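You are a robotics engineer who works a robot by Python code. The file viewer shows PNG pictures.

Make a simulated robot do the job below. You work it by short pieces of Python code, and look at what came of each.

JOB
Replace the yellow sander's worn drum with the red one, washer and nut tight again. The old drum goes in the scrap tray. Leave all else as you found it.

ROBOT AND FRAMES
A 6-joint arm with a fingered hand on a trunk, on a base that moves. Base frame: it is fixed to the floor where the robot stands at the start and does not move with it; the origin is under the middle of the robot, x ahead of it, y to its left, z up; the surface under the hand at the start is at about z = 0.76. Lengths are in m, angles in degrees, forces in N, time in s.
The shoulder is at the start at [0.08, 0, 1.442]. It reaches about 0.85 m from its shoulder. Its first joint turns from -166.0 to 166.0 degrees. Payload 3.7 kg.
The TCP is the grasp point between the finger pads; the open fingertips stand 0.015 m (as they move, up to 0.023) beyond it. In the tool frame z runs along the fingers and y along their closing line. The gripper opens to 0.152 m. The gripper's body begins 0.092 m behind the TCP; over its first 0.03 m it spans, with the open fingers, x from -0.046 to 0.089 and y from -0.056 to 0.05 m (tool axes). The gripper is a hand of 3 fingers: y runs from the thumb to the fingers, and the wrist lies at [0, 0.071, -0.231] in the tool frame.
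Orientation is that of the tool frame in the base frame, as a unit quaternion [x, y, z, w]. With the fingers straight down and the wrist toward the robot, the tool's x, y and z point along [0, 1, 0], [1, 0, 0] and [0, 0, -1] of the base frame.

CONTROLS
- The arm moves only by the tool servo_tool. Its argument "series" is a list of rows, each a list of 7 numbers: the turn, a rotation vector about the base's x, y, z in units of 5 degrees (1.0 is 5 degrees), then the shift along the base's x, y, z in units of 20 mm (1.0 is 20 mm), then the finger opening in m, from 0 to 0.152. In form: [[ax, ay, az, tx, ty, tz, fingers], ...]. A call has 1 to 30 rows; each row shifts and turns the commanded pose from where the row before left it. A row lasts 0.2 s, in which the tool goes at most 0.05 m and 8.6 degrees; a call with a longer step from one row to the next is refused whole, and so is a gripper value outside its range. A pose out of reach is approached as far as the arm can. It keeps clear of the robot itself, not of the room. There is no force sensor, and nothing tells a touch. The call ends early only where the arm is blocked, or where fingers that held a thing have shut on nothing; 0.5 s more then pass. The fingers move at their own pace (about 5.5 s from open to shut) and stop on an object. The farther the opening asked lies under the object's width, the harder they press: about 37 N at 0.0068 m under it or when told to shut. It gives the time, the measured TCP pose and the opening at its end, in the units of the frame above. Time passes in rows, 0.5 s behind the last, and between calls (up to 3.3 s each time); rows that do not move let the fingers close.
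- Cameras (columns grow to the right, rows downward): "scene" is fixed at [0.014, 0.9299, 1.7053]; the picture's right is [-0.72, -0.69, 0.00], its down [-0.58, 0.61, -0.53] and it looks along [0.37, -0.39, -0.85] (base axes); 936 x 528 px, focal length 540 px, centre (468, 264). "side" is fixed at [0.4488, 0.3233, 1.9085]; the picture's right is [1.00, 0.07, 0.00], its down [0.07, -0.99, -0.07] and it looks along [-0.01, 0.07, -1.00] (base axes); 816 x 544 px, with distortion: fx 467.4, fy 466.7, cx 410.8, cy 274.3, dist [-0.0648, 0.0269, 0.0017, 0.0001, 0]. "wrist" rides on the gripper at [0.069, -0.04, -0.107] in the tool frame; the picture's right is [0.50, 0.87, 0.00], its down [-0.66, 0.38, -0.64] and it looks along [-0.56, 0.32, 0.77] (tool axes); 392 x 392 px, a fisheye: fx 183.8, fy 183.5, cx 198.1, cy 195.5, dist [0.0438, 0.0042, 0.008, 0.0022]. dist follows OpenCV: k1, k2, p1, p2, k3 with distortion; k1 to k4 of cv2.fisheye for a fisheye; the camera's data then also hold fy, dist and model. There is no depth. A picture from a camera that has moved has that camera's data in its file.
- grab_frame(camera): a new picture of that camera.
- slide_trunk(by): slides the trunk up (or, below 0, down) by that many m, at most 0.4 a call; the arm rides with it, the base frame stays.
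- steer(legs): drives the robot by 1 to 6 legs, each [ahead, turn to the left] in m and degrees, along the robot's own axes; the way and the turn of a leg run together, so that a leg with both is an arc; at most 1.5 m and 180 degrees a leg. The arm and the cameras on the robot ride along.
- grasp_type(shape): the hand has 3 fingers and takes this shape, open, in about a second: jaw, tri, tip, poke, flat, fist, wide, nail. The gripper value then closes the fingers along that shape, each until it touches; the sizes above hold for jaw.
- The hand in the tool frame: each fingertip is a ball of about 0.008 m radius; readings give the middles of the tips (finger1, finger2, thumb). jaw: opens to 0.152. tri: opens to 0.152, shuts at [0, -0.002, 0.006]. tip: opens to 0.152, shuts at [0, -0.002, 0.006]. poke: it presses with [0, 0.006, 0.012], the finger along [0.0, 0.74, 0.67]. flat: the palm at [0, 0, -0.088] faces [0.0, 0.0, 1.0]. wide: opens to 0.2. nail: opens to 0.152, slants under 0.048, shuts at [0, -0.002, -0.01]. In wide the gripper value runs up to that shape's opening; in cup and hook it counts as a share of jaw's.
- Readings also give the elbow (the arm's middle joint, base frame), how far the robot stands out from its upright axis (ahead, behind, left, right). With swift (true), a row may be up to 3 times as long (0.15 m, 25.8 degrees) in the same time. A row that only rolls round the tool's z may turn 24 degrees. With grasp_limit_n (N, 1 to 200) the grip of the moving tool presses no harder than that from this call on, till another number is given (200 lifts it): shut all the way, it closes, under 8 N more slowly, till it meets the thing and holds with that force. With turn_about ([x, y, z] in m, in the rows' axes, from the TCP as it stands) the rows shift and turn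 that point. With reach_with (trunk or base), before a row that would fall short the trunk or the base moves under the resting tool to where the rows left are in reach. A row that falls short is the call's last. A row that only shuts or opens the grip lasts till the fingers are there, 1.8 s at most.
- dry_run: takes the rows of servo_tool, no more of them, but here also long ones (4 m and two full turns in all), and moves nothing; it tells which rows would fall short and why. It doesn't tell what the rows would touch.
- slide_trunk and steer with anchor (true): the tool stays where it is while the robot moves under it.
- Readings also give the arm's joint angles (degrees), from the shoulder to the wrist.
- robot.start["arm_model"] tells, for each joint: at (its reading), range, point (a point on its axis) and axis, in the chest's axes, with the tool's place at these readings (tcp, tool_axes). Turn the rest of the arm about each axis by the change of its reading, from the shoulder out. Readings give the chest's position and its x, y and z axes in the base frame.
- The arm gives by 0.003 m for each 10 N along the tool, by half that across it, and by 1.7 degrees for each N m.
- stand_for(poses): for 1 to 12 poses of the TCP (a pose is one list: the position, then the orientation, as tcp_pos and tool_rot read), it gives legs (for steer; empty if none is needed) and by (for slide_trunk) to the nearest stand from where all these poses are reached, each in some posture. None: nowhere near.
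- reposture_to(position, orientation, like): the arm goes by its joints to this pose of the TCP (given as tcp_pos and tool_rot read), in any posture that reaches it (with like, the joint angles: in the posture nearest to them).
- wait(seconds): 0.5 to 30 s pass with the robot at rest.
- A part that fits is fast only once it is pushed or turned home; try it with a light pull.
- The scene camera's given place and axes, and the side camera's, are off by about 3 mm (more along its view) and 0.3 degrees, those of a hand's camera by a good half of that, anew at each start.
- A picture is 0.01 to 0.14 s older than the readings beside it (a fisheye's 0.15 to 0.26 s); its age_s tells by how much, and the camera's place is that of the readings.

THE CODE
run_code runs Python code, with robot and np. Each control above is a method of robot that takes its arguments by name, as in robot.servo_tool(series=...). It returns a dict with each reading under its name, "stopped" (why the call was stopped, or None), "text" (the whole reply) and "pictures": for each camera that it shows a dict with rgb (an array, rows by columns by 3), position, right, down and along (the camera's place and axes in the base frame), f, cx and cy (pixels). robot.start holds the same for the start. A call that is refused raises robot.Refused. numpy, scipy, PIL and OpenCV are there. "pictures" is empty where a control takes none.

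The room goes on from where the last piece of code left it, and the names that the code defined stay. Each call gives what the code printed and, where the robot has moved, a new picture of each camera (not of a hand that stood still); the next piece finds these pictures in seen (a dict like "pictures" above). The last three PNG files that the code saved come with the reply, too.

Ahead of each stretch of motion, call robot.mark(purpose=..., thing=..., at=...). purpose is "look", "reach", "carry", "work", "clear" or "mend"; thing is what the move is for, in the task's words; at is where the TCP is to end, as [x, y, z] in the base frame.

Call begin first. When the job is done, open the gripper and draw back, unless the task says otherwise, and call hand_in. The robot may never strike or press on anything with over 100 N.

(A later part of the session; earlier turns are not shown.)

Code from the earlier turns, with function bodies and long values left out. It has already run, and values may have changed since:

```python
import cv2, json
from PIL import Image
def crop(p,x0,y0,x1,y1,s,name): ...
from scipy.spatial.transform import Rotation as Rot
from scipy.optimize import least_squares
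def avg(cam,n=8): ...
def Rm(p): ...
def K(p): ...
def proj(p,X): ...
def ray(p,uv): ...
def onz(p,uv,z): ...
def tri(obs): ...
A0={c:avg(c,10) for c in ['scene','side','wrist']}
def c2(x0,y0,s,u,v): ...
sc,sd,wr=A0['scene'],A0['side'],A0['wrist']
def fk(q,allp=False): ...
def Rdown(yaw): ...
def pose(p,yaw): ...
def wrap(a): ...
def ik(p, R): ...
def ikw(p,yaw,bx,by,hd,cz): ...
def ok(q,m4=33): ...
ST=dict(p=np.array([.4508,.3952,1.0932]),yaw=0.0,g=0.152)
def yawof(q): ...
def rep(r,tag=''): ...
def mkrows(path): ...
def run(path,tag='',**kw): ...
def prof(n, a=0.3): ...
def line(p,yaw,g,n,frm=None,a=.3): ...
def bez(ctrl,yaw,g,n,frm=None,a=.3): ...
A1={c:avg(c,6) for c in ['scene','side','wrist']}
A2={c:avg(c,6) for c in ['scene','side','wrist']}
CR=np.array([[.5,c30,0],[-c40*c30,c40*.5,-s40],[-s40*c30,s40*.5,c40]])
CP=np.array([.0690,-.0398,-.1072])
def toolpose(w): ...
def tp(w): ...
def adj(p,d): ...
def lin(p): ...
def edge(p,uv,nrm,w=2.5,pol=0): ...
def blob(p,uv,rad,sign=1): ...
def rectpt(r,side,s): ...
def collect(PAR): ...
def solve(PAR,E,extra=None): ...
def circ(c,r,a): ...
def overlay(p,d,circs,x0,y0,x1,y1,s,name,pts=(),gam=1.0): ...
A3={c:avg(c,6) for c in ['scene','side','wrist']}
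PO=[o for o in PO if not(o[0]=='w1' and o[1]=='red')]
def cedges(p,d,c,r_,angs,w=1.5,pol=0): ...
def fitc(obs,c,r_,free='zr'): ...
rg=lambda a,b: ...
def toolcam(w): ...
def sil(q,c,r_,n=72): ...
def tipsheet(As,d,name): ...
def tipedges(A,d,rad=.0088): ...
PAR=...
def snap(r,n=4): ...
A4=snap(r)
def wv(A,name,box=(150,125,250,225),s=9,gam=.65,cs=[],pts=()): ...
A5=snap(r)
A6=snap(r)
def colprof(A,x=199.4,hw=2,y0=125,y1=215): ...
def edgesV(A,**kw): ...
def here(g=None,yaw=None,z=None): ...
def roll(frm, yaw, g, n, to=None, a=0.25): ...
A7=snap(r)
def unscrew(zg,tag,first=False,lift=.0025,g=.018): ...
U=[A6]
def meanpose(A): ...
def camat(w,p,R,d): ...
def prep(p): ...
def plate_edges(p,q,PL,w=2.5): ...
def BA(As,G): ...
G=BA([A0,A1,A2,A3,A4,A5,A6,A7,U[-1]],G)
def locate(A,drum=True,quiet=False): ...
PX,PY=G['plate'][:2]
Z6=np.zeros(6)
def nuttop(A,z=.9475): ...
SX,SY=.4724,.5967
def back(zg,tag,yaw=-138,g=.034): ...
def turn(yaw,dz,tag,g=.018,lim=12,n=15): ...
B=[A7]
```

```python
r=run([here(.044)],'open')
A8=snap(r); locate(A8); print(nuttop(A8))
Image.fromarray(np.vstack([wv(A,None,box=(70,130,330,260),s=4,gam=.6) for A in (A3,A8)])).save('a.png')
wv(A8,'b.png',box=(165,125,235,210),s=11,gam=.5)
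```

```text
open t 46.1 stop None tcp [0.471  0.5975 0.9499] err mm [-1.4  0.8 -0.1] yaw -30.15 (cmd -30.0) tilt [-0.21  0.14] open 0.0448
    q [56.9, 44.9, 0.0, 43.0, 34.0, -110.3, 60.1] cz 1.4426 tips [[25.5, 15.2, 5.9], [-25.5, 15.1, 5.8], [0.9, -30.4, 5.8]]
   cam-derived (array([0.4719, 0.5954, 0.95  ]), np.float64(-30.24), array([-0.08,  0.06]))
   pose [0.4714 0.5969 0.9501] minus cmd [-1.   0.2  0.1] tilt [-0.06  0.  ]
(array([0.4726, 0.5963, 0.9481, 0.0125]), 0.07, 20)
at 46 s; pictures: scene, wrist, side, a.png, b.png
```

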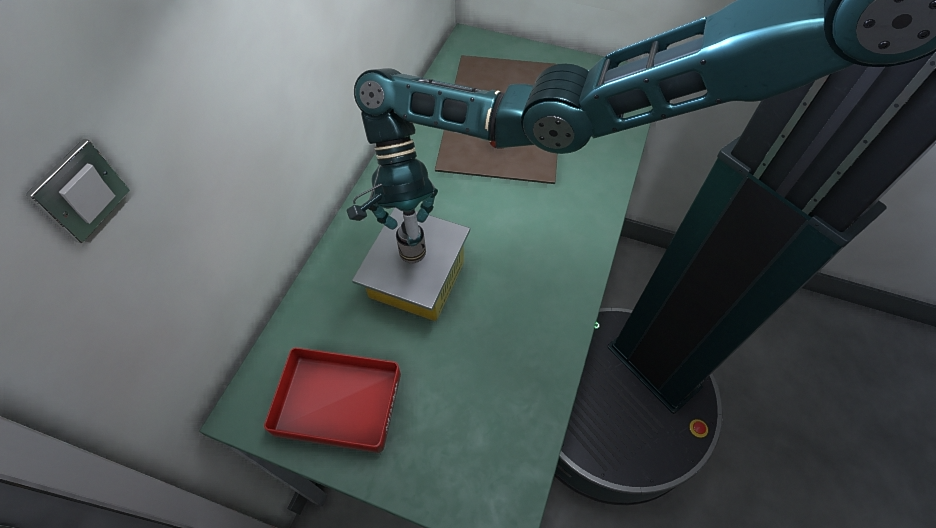

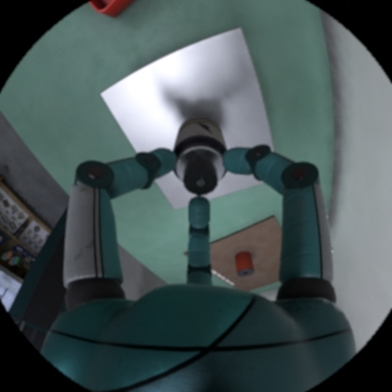

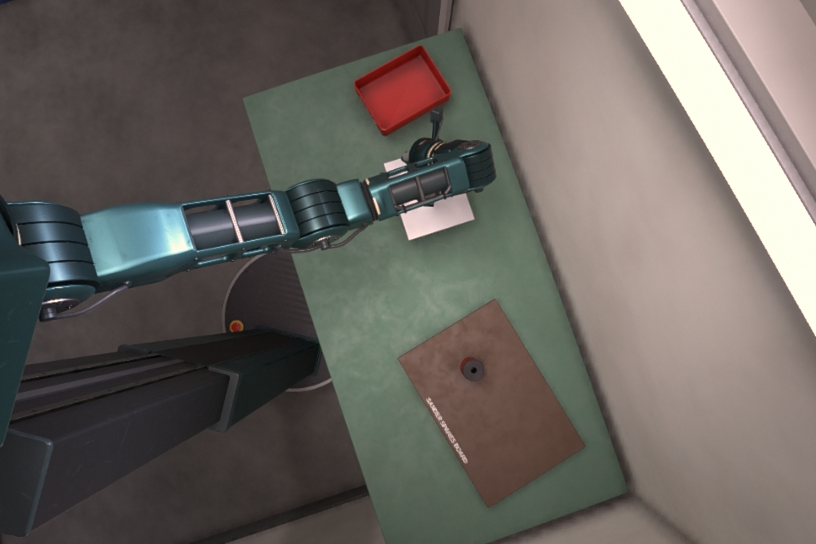

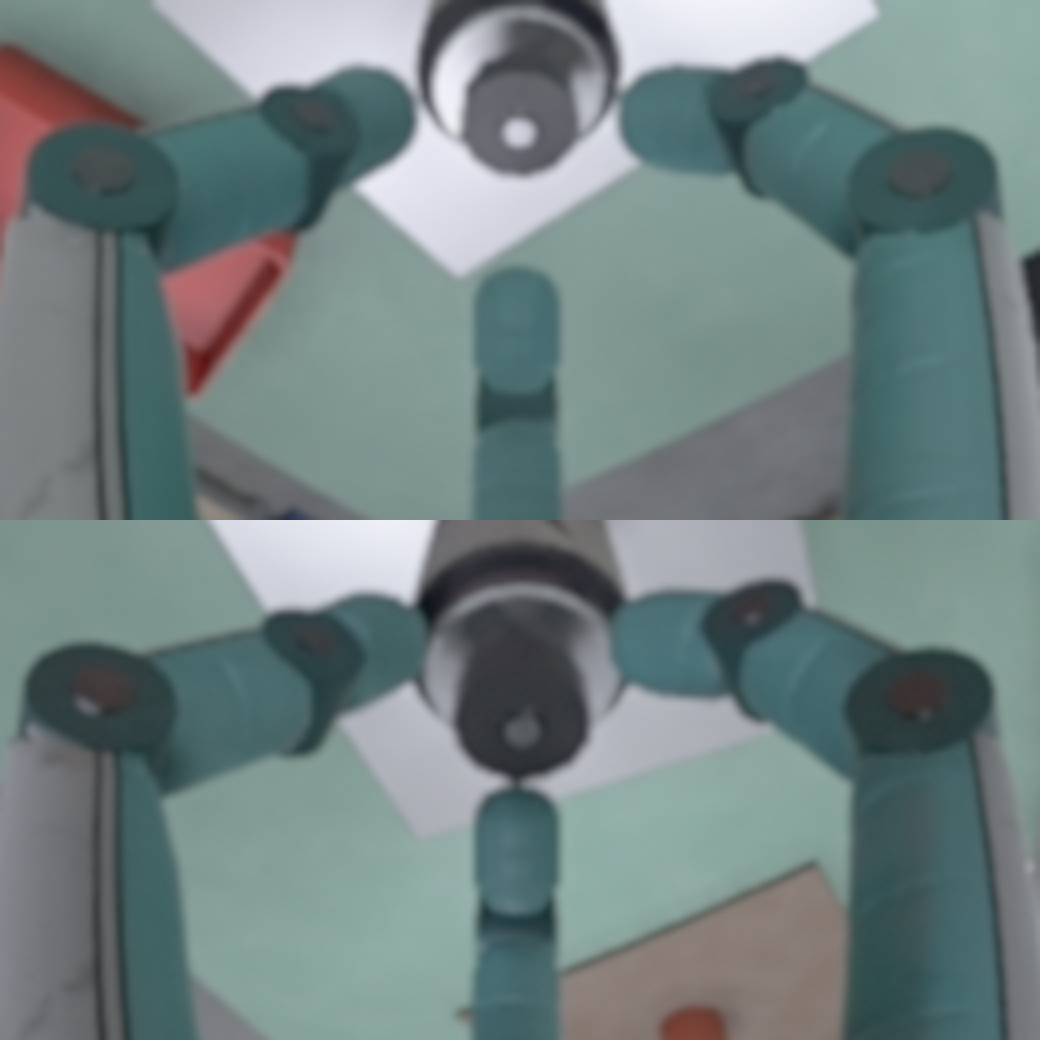

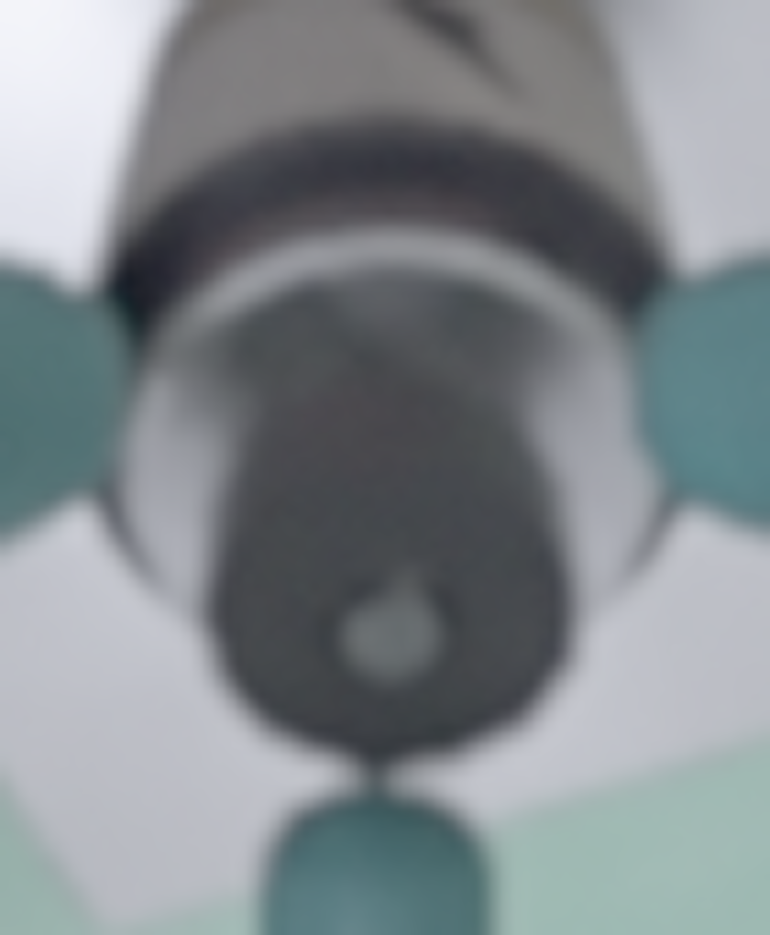

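```python
def show_plate(A):
    p,R=meanpose(A); q=camat(A['wrist'],p,R,G['wrist']); im=A['wrist']['rgb'].copy()
    for sd_ in range(4):
        for u in proj(q,rectpt(G['plate'],sd_,np.linspace(-1,1,12))): cv2.circle(im,(int(round(u[0])),int(round(u[1]))),1,(255,0,0),-1)
    return im[0:280,70:330]
L=[A4,A5,A6,A7,U[1],B[1],U[2],A8]
print([(A['wrist']['age_s']) for A in L])
Image.fromarray(cv2.resize(np.vstack([np.hstack([show_plate(A) for A in L[:4]]),np.hstack([show_plate(A) for A in L[4:]])]),None,fx=1.5,fy=1.5)).save('a.png')
```

```text
[0.233, 0.239, 0.236, 0.252, 0.237, 0.248, 0.234, 0.224]
at 46 s; pictures: a.png
```

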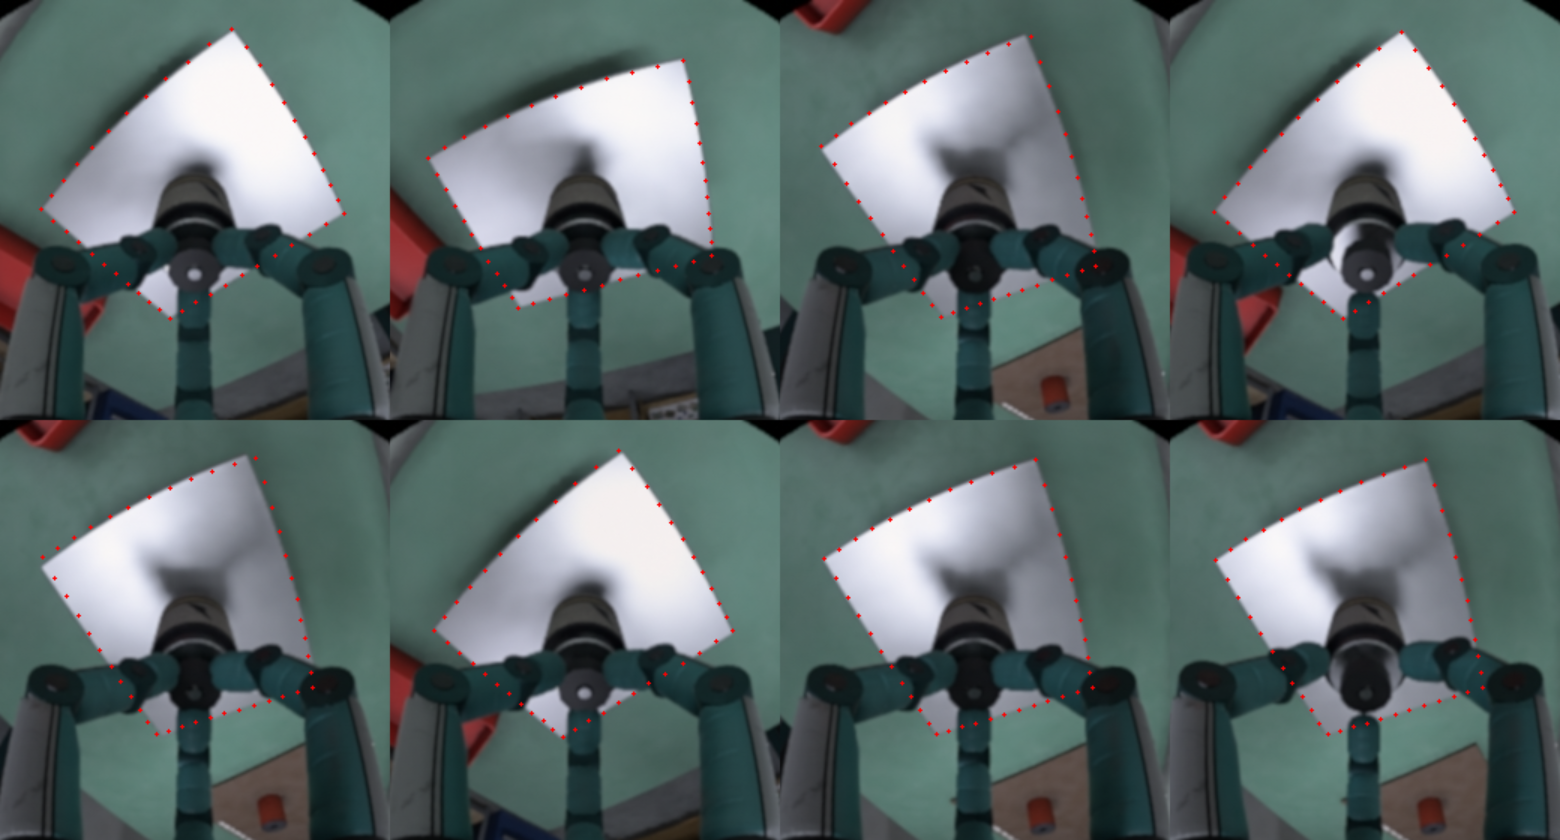

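```python
G=BA([A0,A3,A2,A4,A5,U[2],A8],G); PX,PY=G['plate'][:2]; PAR['wrist']=G['wrist'].copy()
for A in (A3,A7,B[1],A8): locate(A,quiet=True); print(nuttop(A))
path=roll(here(),-138,.040,9,to=[SX,SY,.948])
path+=[path[-1][:4]+(.018,)]*2
path+=line([SX,SY,.950],-30,.018,15,frm=path[-1],a=.14); path+=[path[-1]]
r=run(path,'stroke4'); U.append(snap(r)); locate(U[-1]); print(edgesV(U[-1])); print(nuttop(U[-1]))
Image.fromarray(np.hstack([wv(A,None,box=(165,125,235,210),s=8,gam=.5) for A in (U[-2],U[-1])])).save('a.png')
```

```text
pose [0.4507 0.3958 1.0917] corr [-0.3  0.2 -1.3] tilt [0.02 0.01] minus cmd 
pose [0.4722 0.5968 0.9756] corr [-0.  -0.4 -0.8] tilt [-0.23  0.14] minus cmd 
pose [0.4315 0.5236 1.0403] corr [ 0.2 -0.3  0.4] tilt [-0.19  0.18] minus cmd 
pose [0.4717 0.5968 0.9473] corr [0.1 0.5 1.2] tilt [-0.12  0.05] minus cmd [-0.8 -0.6  0.8]
pose [0.4716 0.5967 0.9472] corr [-0.4  0.5  0.3] tilt [-0.17 -0.08] minus cmd [-0.9 -0.7  0.6]
pose [0.4724 0.5956 0.9492] corr [ 0.2 -0.6 -0.2] tilt [-0.15  0.01] minus cmd [-0.  -1.1 -0.8]
pose [0.4715 0.5966 0.95  ] corr [0.  0.2 0. ] tilt [-0.1   0.05] minus cmd [-0.9 -0.1 -0. ]
scene [ 0.0005  0.0005 -0.0033  0.0013  0.0021  0.005 ]
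side [ 0.0001  0.0004 -0.0004  0.001   0.0024 -0.0015]
wrist [-0.0008  0.0009  0.0008 -0.0052  0.0027 -0.0003]
plate [0.4726 0.5962 0.8591 0.3869 0.0789 0.0939]
drum [0.9221 0.0256]
tipz [0.9493]
red [0.605  0.1943 0.8259]
bias [-0.0543]
(array([0.4726, 0.5962, 0.9458, 0.0127]), 0.16, 36)
(array([0.4726, 0.5962, 0.9471, 0.0126]), 0.08, 37)
(array([0.4726, 0.5962, 0.947 , 0.0127]), 0.14, 34)
(array([0.4726, 0.5962, 0.948 , 0.0125]), 0.09, 20)
stroke4 t 54.1 stop None tcp [0.4721 0.5974 0.9484] err mm [-0.3  0.7 -1.6] yaw -30.10 (cmd -30.0) tilt [-0.16  0.04] open 0.0227
    q [57.0, 44.9, 0.0, 42.9, 33.9, -110.3, 59.9] cz 1.4426 tips [[15.8, 9.4, 6.1], [-15.9, 8.8, 6.0], [0.7, -17.4, 6.1]]
   cam-derived (array([0.471 , 0.5954, 0.9488]), np.float64(-30.24), array([-0.17, -0.03]))
   pose [0.472  0.5959 0.9491] minus cmd [-0.4 -0.8 -0.9] tilt [-0.12 -0.05]
[(134.5, -24), (145.0, 37), (148.2, -31), (158.5, 4), (176.3, -4), (178.9, 16), (185.5, -11), (194.8, 12)]
(array([0.4726, 0.5962, 0.9487, 0.0123]), 0.09, 20)
at 54 s; pictures: scene, wrist, side, a.png
```

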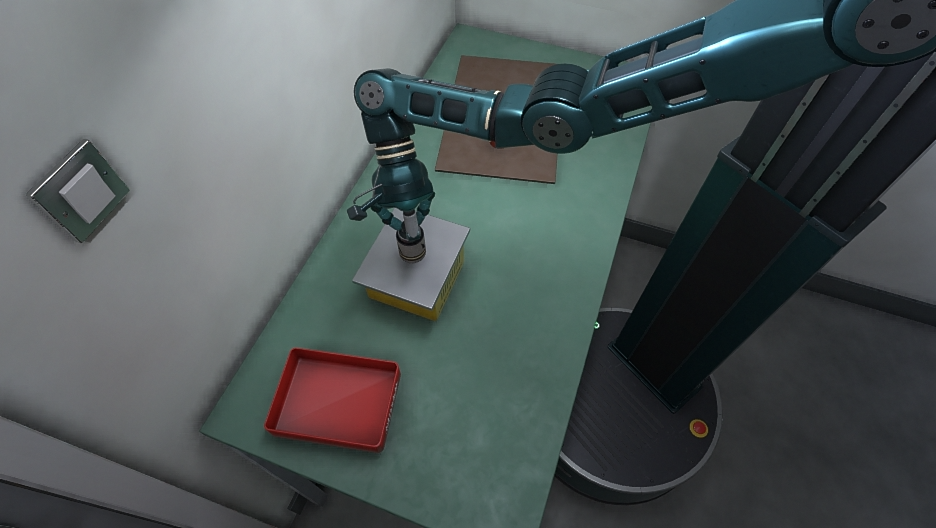

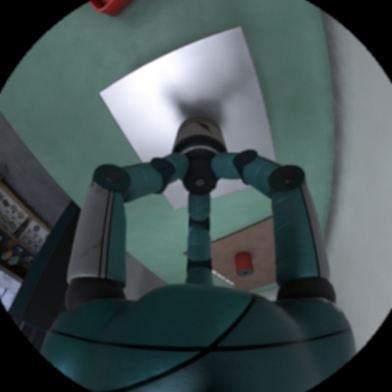

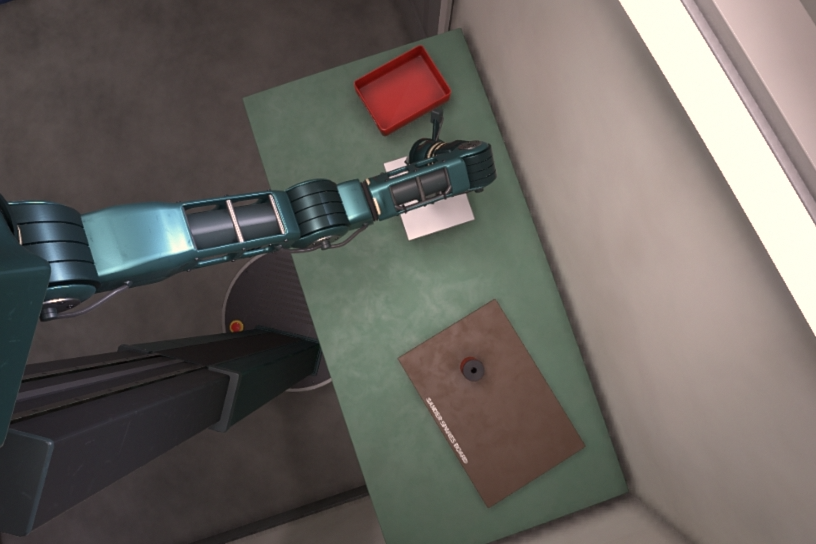

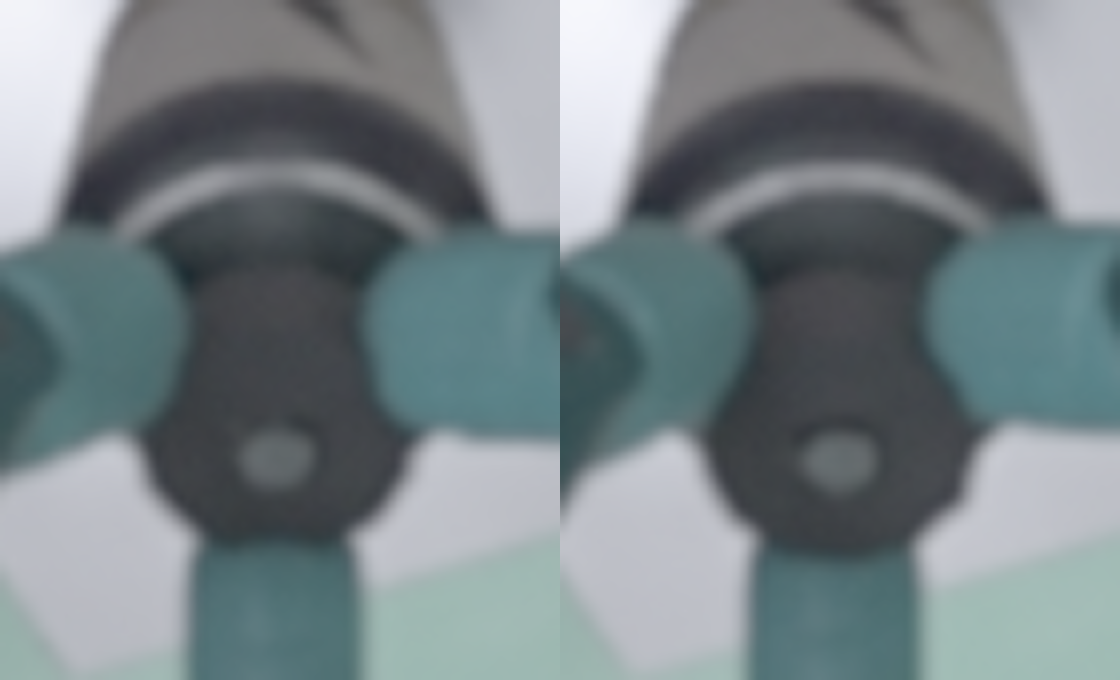

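```python
def unscrew(zg,tag,lift=.003):
    path=[here(.038)]; path+=roll(path[-1],-138,.038,9,to=[SX,SY,zg])
    path+=[path[-1][:4]+(.018,)]*2
    path+=line([SX,SY,zg+lift],-30,.018,15,frm=path[-1],a=.14); path+=[path[-1]]
    r=run(path,tag); A=snap(r); U.append(A); locate(A); print(edgesV(A)); print(nuttop(A,zg+.001))
    Image.fromarray(np.hstack([wv(A,None,box=(165,125,235,210),s=8,gam=.5) for A in (U[-2],U[-1])])).save('a.png')
unscrew(.9485,'stroke5')
```

```text
stroke5 t 62.0 stop None tcp [0.4722 0.5954 0.9519] err mm [-0.2 -1.3  0.4] yaw -30.00 (cmd -30.0) tilt [-0.26 -0.02] open 0.0231
    q [57.0, 44.9, 0.0, 43.2, 34.0, -110.7, 60.0] cz 1.4426 tips [[16.8, 10.7, 5.2], [-15.9, 8.8, 6.0], [0.7, -17.4, 6.1]]
   cam-derived (array([0.4717, 0.5953, 0.9492]), np.float64(-29.98), array([-0.24, -0.03]))
   pose [0.4717 0.5957 0.9507] minus cmd [-0.7 -1.  -0.8] tilt [-0.23 -0.06]
[(133.3, -22), (140.7, 10), (144.0, 28), (147.0, -33), (152.9, -3), (174.7, -3), (177.5, 15), (183.9, -14), (192.5, 10), (206.4, 2)]
(array([0.4726, 0.5962, 0.9491, 0.0123]), 0.07, 20)
at 62 s; pictures: scene, wrist, side, a.png
```

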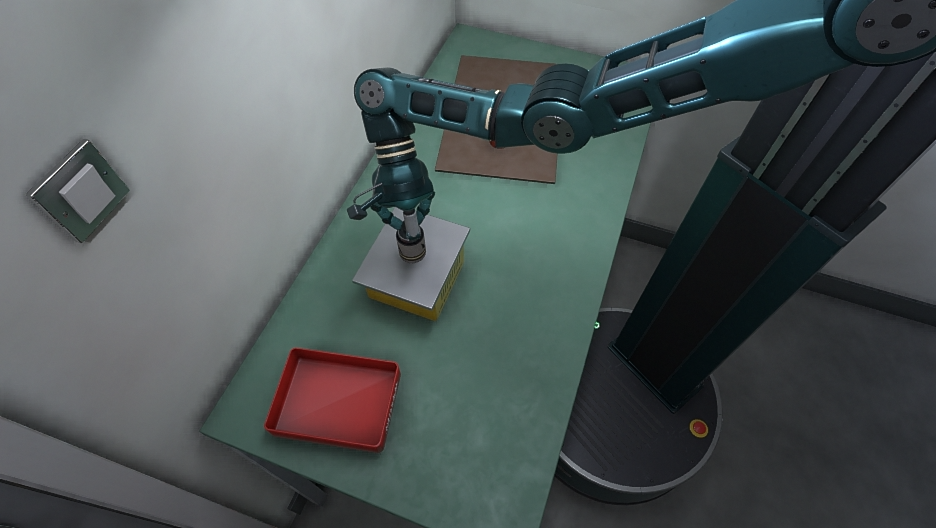

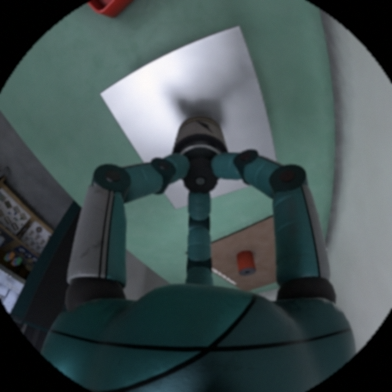

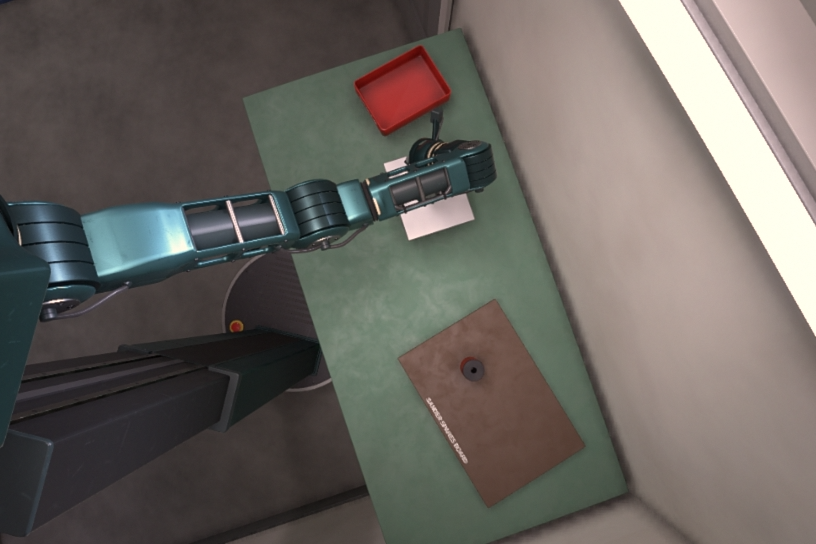

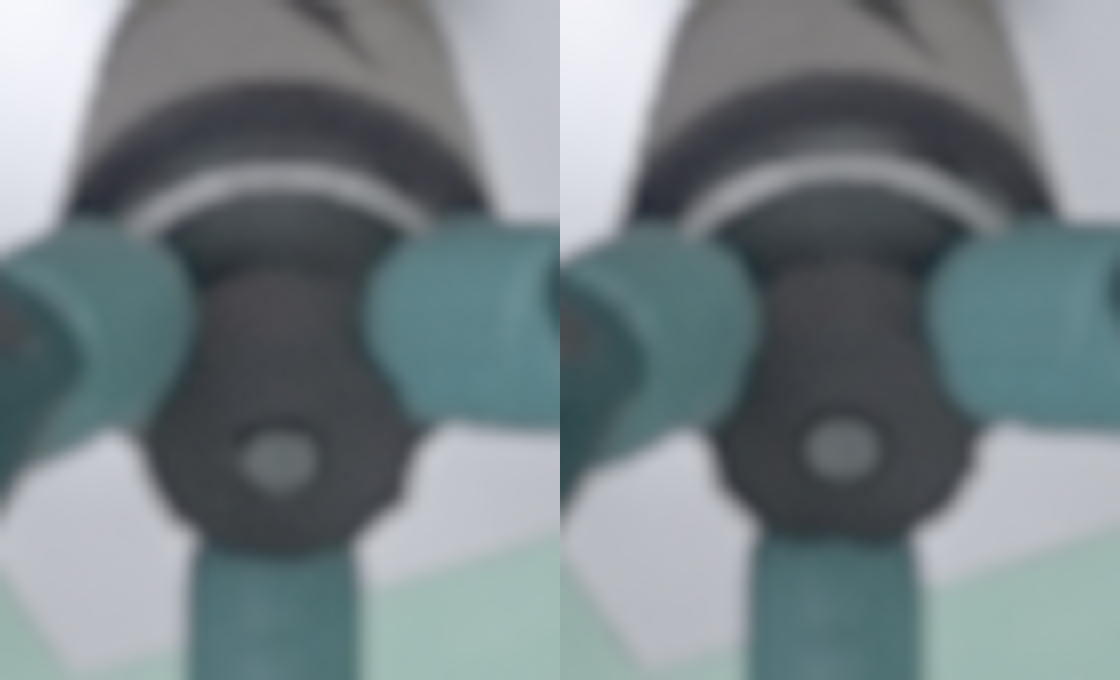

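```python
unscrew(.948,'stroke6',lift=.0025)
```

```text
stroke6 t 70.0 stop None tcp [0.472  0.5963 0.95  ] err mm [-0.4 -0.4 -0.5] yaw -30.00 (cmd -30.0) tilt [-0.36 -0.07] open 0.0238
    q [56.9, 45.2, 0.0, 42.4, 33.8, -110.4, 59.9] cz 1.4426 tips [[16.2, 9.4, 4.5], [-15.9, 8.8, 6.0], [0.3, -18.7, 5.0]]
   cam-derived (array([0.4712, 0.5955, 0.9505]), np.float64(-30.01), array([-0.38, -0.18]))
   pose [0.4717 0.5958 0.9504] minus cmd [-0.7 -0.9 -0.1] tilt [-0.34 -0.18]
[(133.5, -17), (144.2, 29), (147.2, -33), (175.4, -3), (178.0, 14), (184.6, -14), (193.9, 11), (206.2, 3)]
(array([0.4726, 0.5962, 0.9501, 0.0121]), 0.12, 20)
at 70 s; pictures: scene, wrist, side, a.png
```

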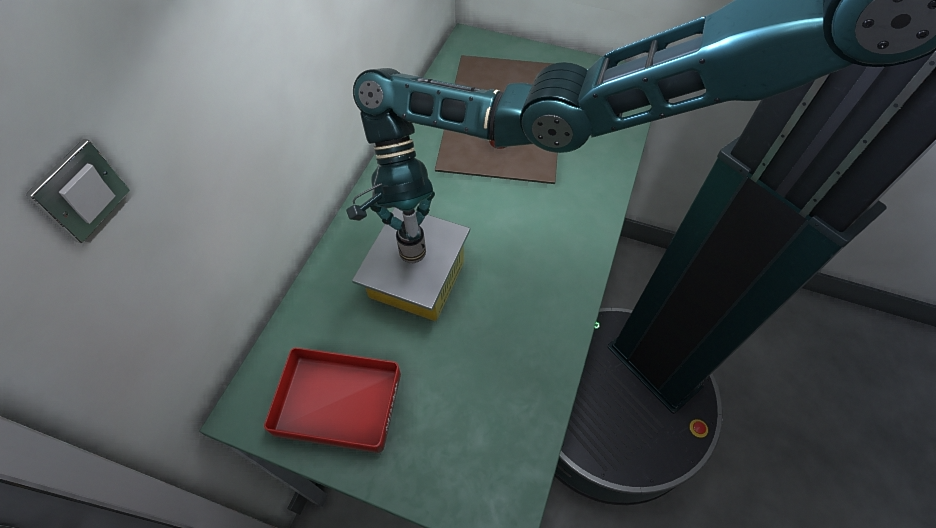

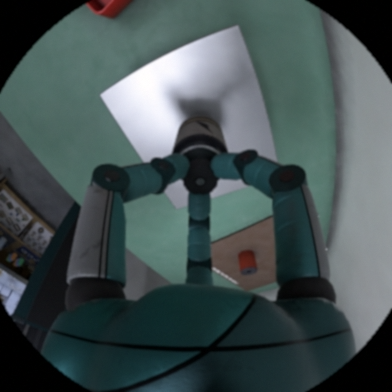

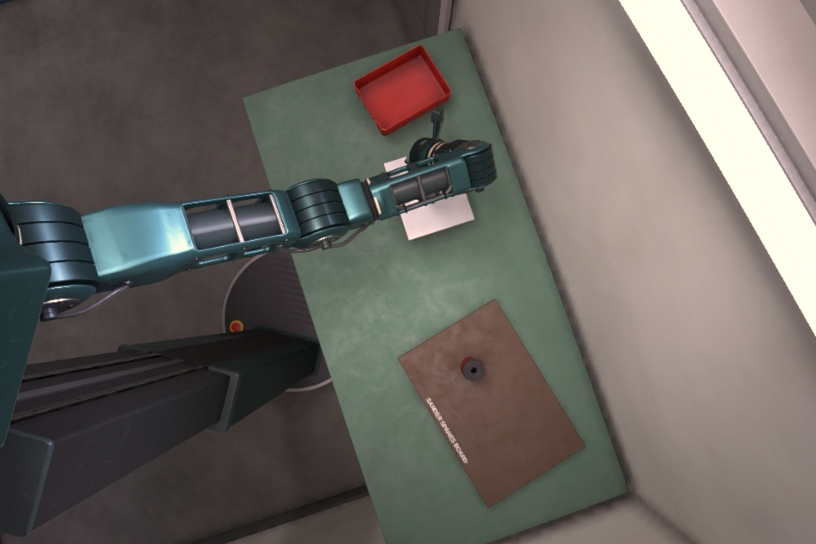

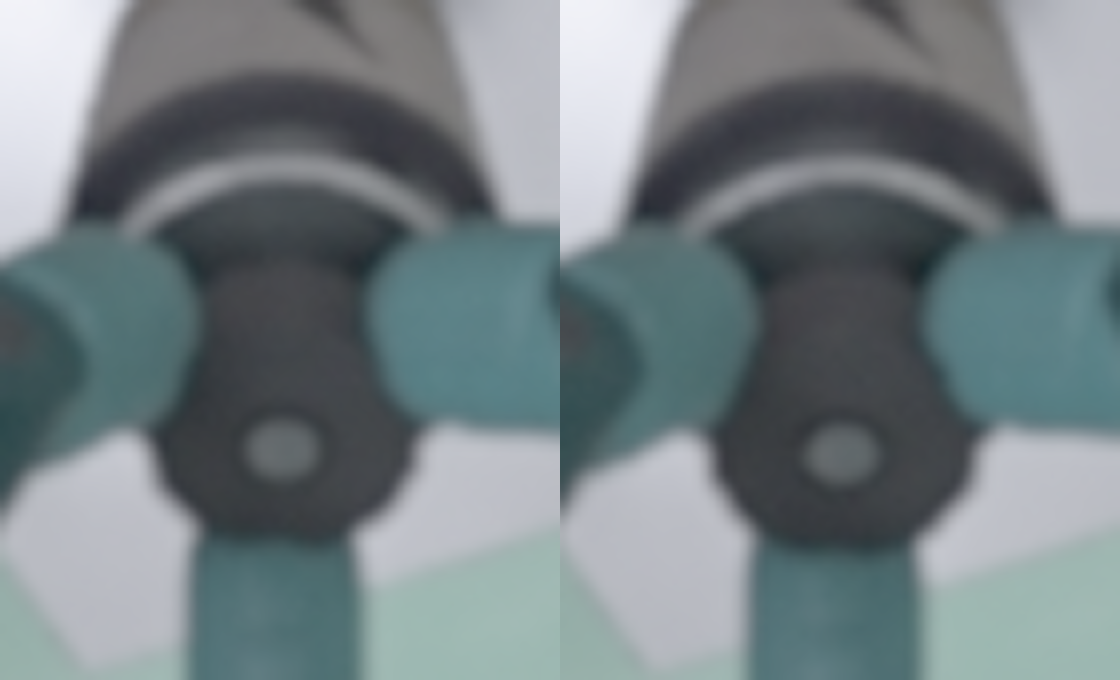

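```python
def rectify(A,z,half=.02,n=400,gam=.5,world=True):
    q=A['cam']; xs=np.linspace(-half,half,n); X,Y=np.meshgrid(xs,-xs)
    u=proj(q,np.c_[PX+X.ravel(),PY+Y.ravel(),np.full(X.size,z)]).astype(np.float32)
    im=cv2.remap(lin(A['wrist']),u[:,0].reshape(n,n),u[:,1].reshape(n,n),cv2.INTER_CUBIC)
    im=np.clip(255*(np.clip(im,0,255)/255)**gam,0,255).astype(np.uint8)
    for a in np.linspace(0,2*np.pi,36,endpoint=False):
        for r_ in (.0125,.003): cv2.circle(im,(int(n/2+r_*np.cos(a)/half*n/2),int(n/2+r_*np.sin(a)/half*n/2)),1,(255,0,0),-1)
    return im
U[-1]=dict(U[-1],wrist=avg('wrist',10)); 
L=[A4,A7,B[1],U[2],A8,U[3],U[4],U[5]]
for A in L: locate(A,quiet=True)
Image.fromarray(np.vstack([np.hstack([rectify(A,.9493) for A in L[:4]]),np.hstack([rectify(A,.9493) for A in L[4:]])])).save('a.png')
Image.fromarray(np.hstack([overlay(A['scene'],Z6,[],392,212,430,262,10,None,gam=.55) for A in (U[0],U[3],U[4],U[5])])).save('b.png')
```

```text
at 70 s; pictures: a.png, b.png
```

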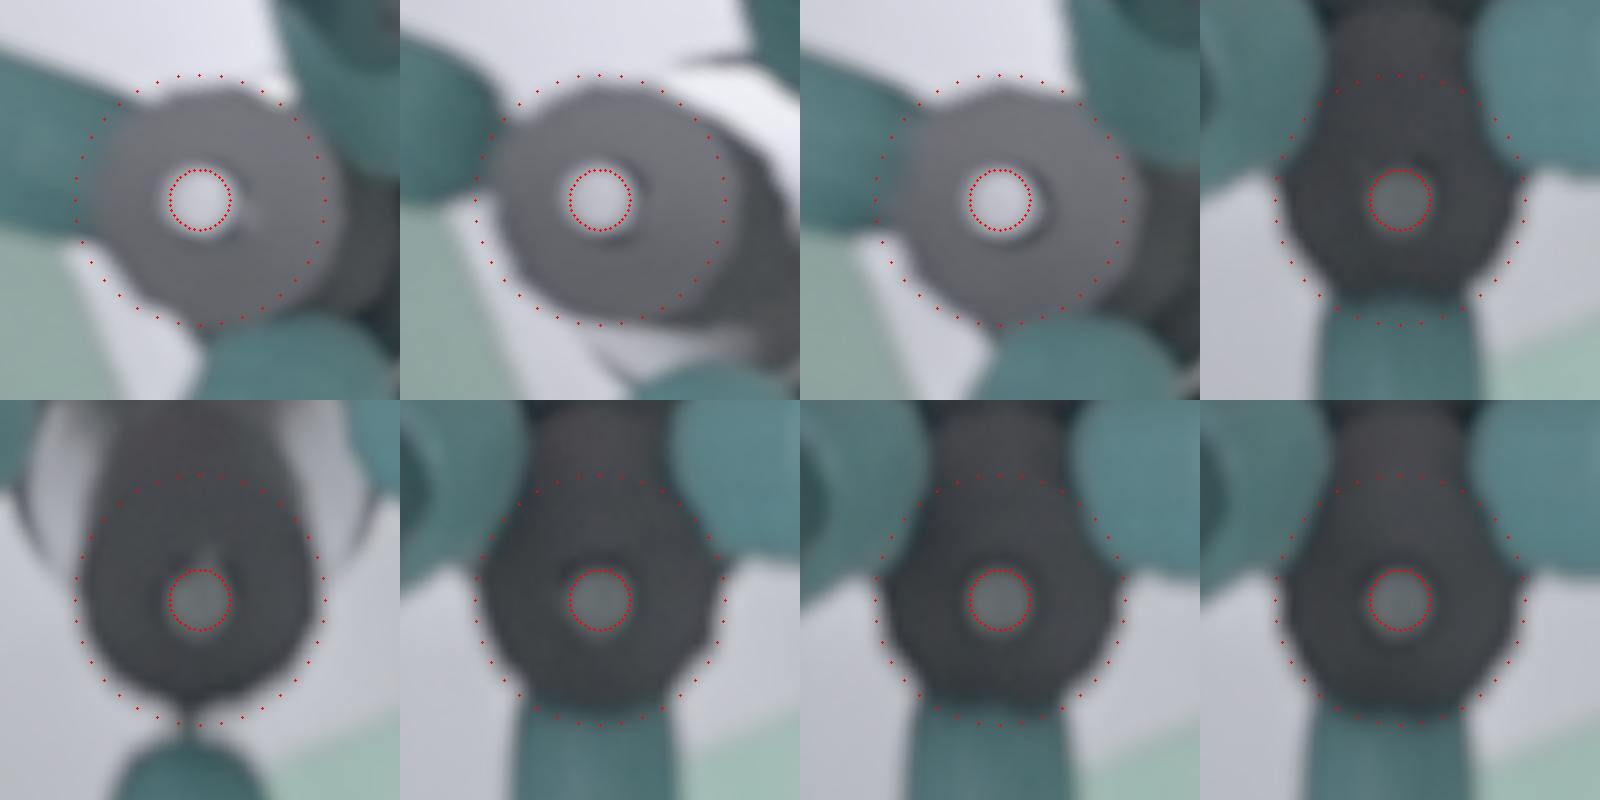

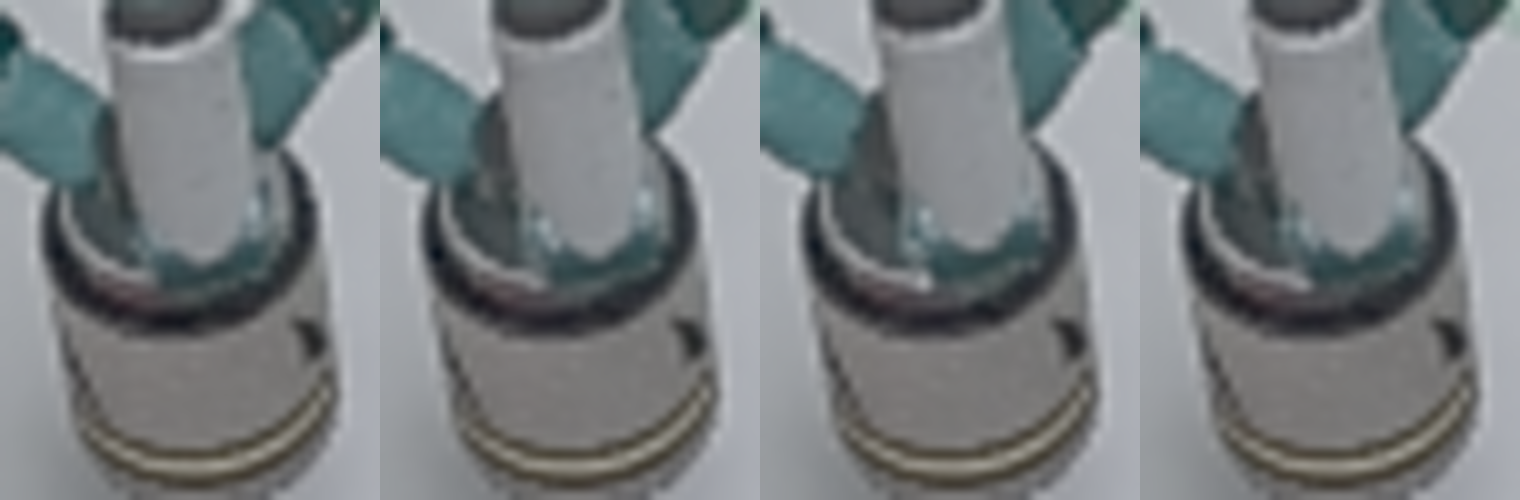

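```python
def showlast(n=4):
    Image.fromarray(np.vstack([np.hstack([rectify(A,.9493) for A in U[-n:]]),np.hstack([cv2.resize(wv(A,None,box=(165,125,235,210),s=6,gam=.5),(400,486)) for A in U[-n:]])])).save('a.png')
unscrew(.9483,'stroke7',lift=.0025); showlast()
```

```text
stroke7 t 77.8 stop None tcp [0.473  0.5975 0.9515] err mm [0.6 0.8 0.7] yaw -30.00 (cmd -30.0) tilt [-0.31  0.08] open 0.0244
    q [57.0, 45.3, 0.0, 42.3, 34.0, -110.4, 59.9] cz 1.4426 tips [[16.7, 9.3, 6.0], [-17.5, 10.4, 4.2], [0.5, -18.5, 5.0]]
   cam-derived (array([0.473 , 0.5973, 0.9499]), np.float64(-30.03), array([-0.36, -0.02]))
   pose [0.4724 0.5962 0.9506] minus cmd [ 0.  -0.5 -0.2] tilt [-0.3  -0.06]
[(134.2, -21), (144.7, 24), (147.7, -20), (153.1, -4), (178.2, 13), (184.8, -13), (194.7, 12)]
(array([0.4726, 0.5962, 0.9505, 0.0121]), 0.17, 20)
at 78 s; pictures: scene, wrist, side, a.png
```

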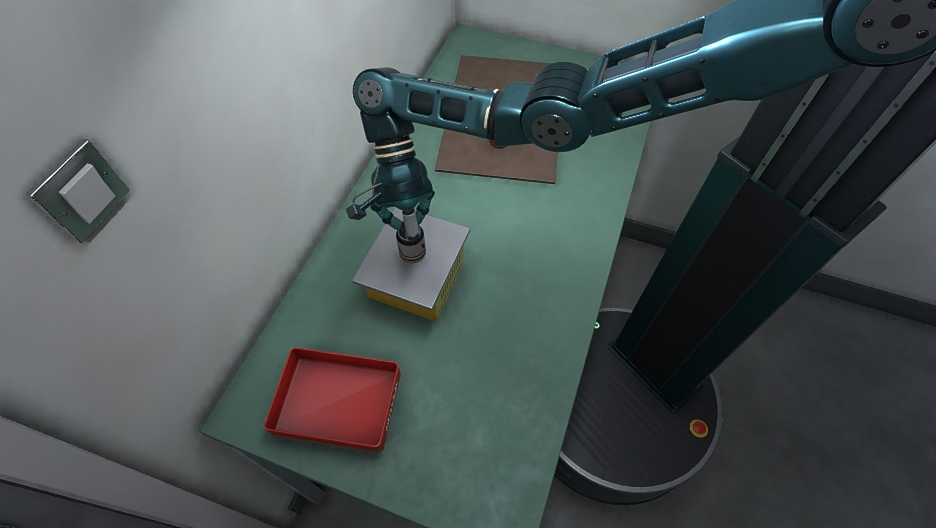

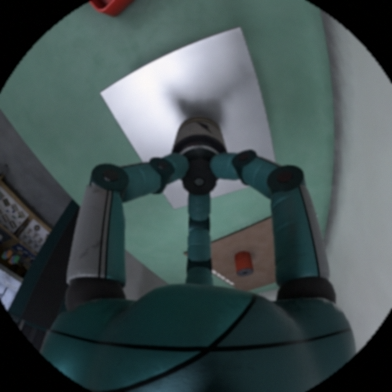

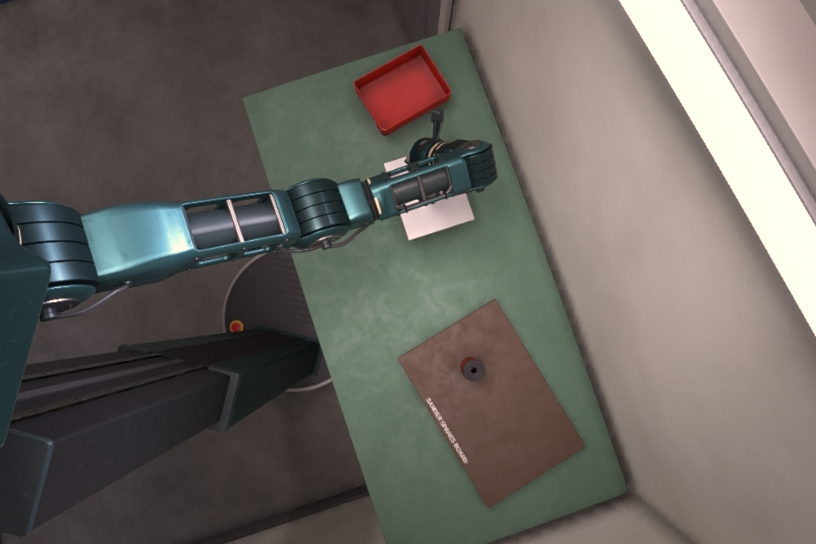

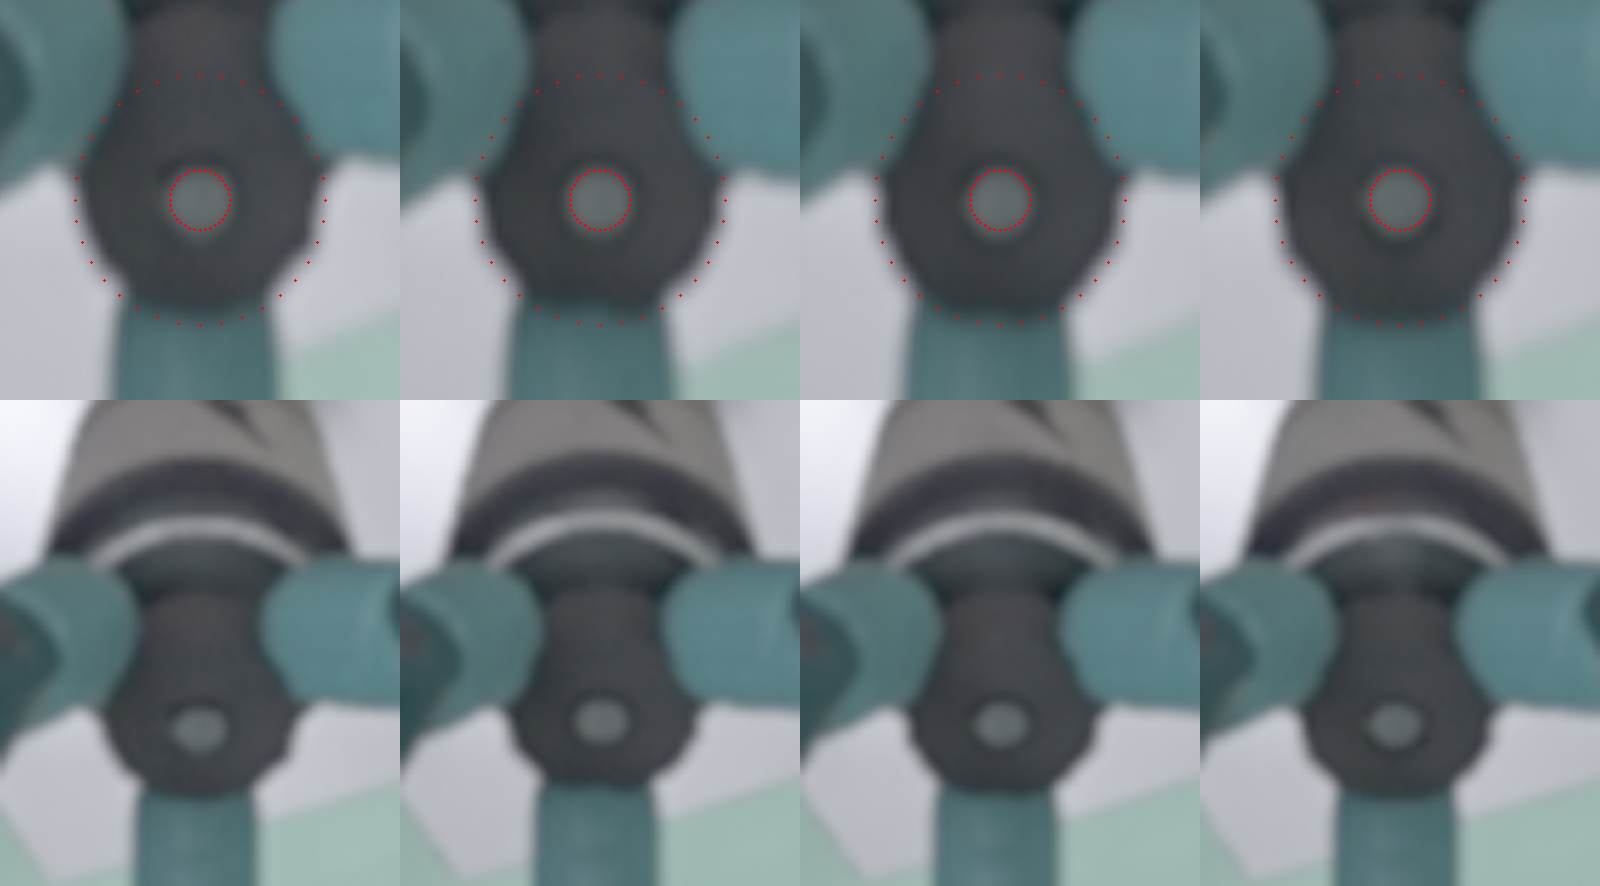

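```python
def unscrew(zg,tag,lift=.0035):
    path=[here(.038)]; path+=roll(path[-1],-138,.038,9,to=[SX,SY,zg])
    path+=[path[-1][:4]+(.018,)]*2
    st=line([SX,SY,zg+.0005],-30,.018,15,frm=path[-1],a=.14)
    for i,f in ((-3,.25),(-2,.65),(-1,1.)): w=list(st[i]); w[2]+=lift*f; st[i]=tuple(w)
    path+=st+[st[-1]]
    r=run(path,tag); A=snap(r); U.append(A); locate(A); print(edgesV(A)); print(nuttop(A,zg+.002)); showlast()
unscrew(.9488,'stroke8')
```

```text
stroke8 t 85.8 stop None tcp [0.4728 0.5971 0.9511] err mm [ 0.4  0.4 -1.7] yaw -30.26 (cmd -30.0) tilt [-0.4  -0.23] open 0.0268
    q [56.9, 45.0, 0.0, 43.1, 33.9, -110.6, 60.2] cz 1.4428 tips [[16.1, 8.8, 4.9], [-15.8, 9.6, 5.5], [0.1, -18.1, 5.2]]
   cam-derived (array([0.4734, 0.5959, 0.95  ]), np.float64(-30.18), array([-0.24, -0.12]))
   pose [0.4724 0.5958 0.9502] minus cmd [ 0.  -0.9 -2.6] tilt [-0.26 -0.18]
[(133.5, -18), (144.2, 35), (147.3, -35), (178.0, 12), (184.7, -14), (194.9, 12), (206.7, 3)]
(array([0.4726, 0.5962, 0.9508, 0.0121]), 0.21, 20)
at 86 s; pictures: scene, wrist, side, a.png
```

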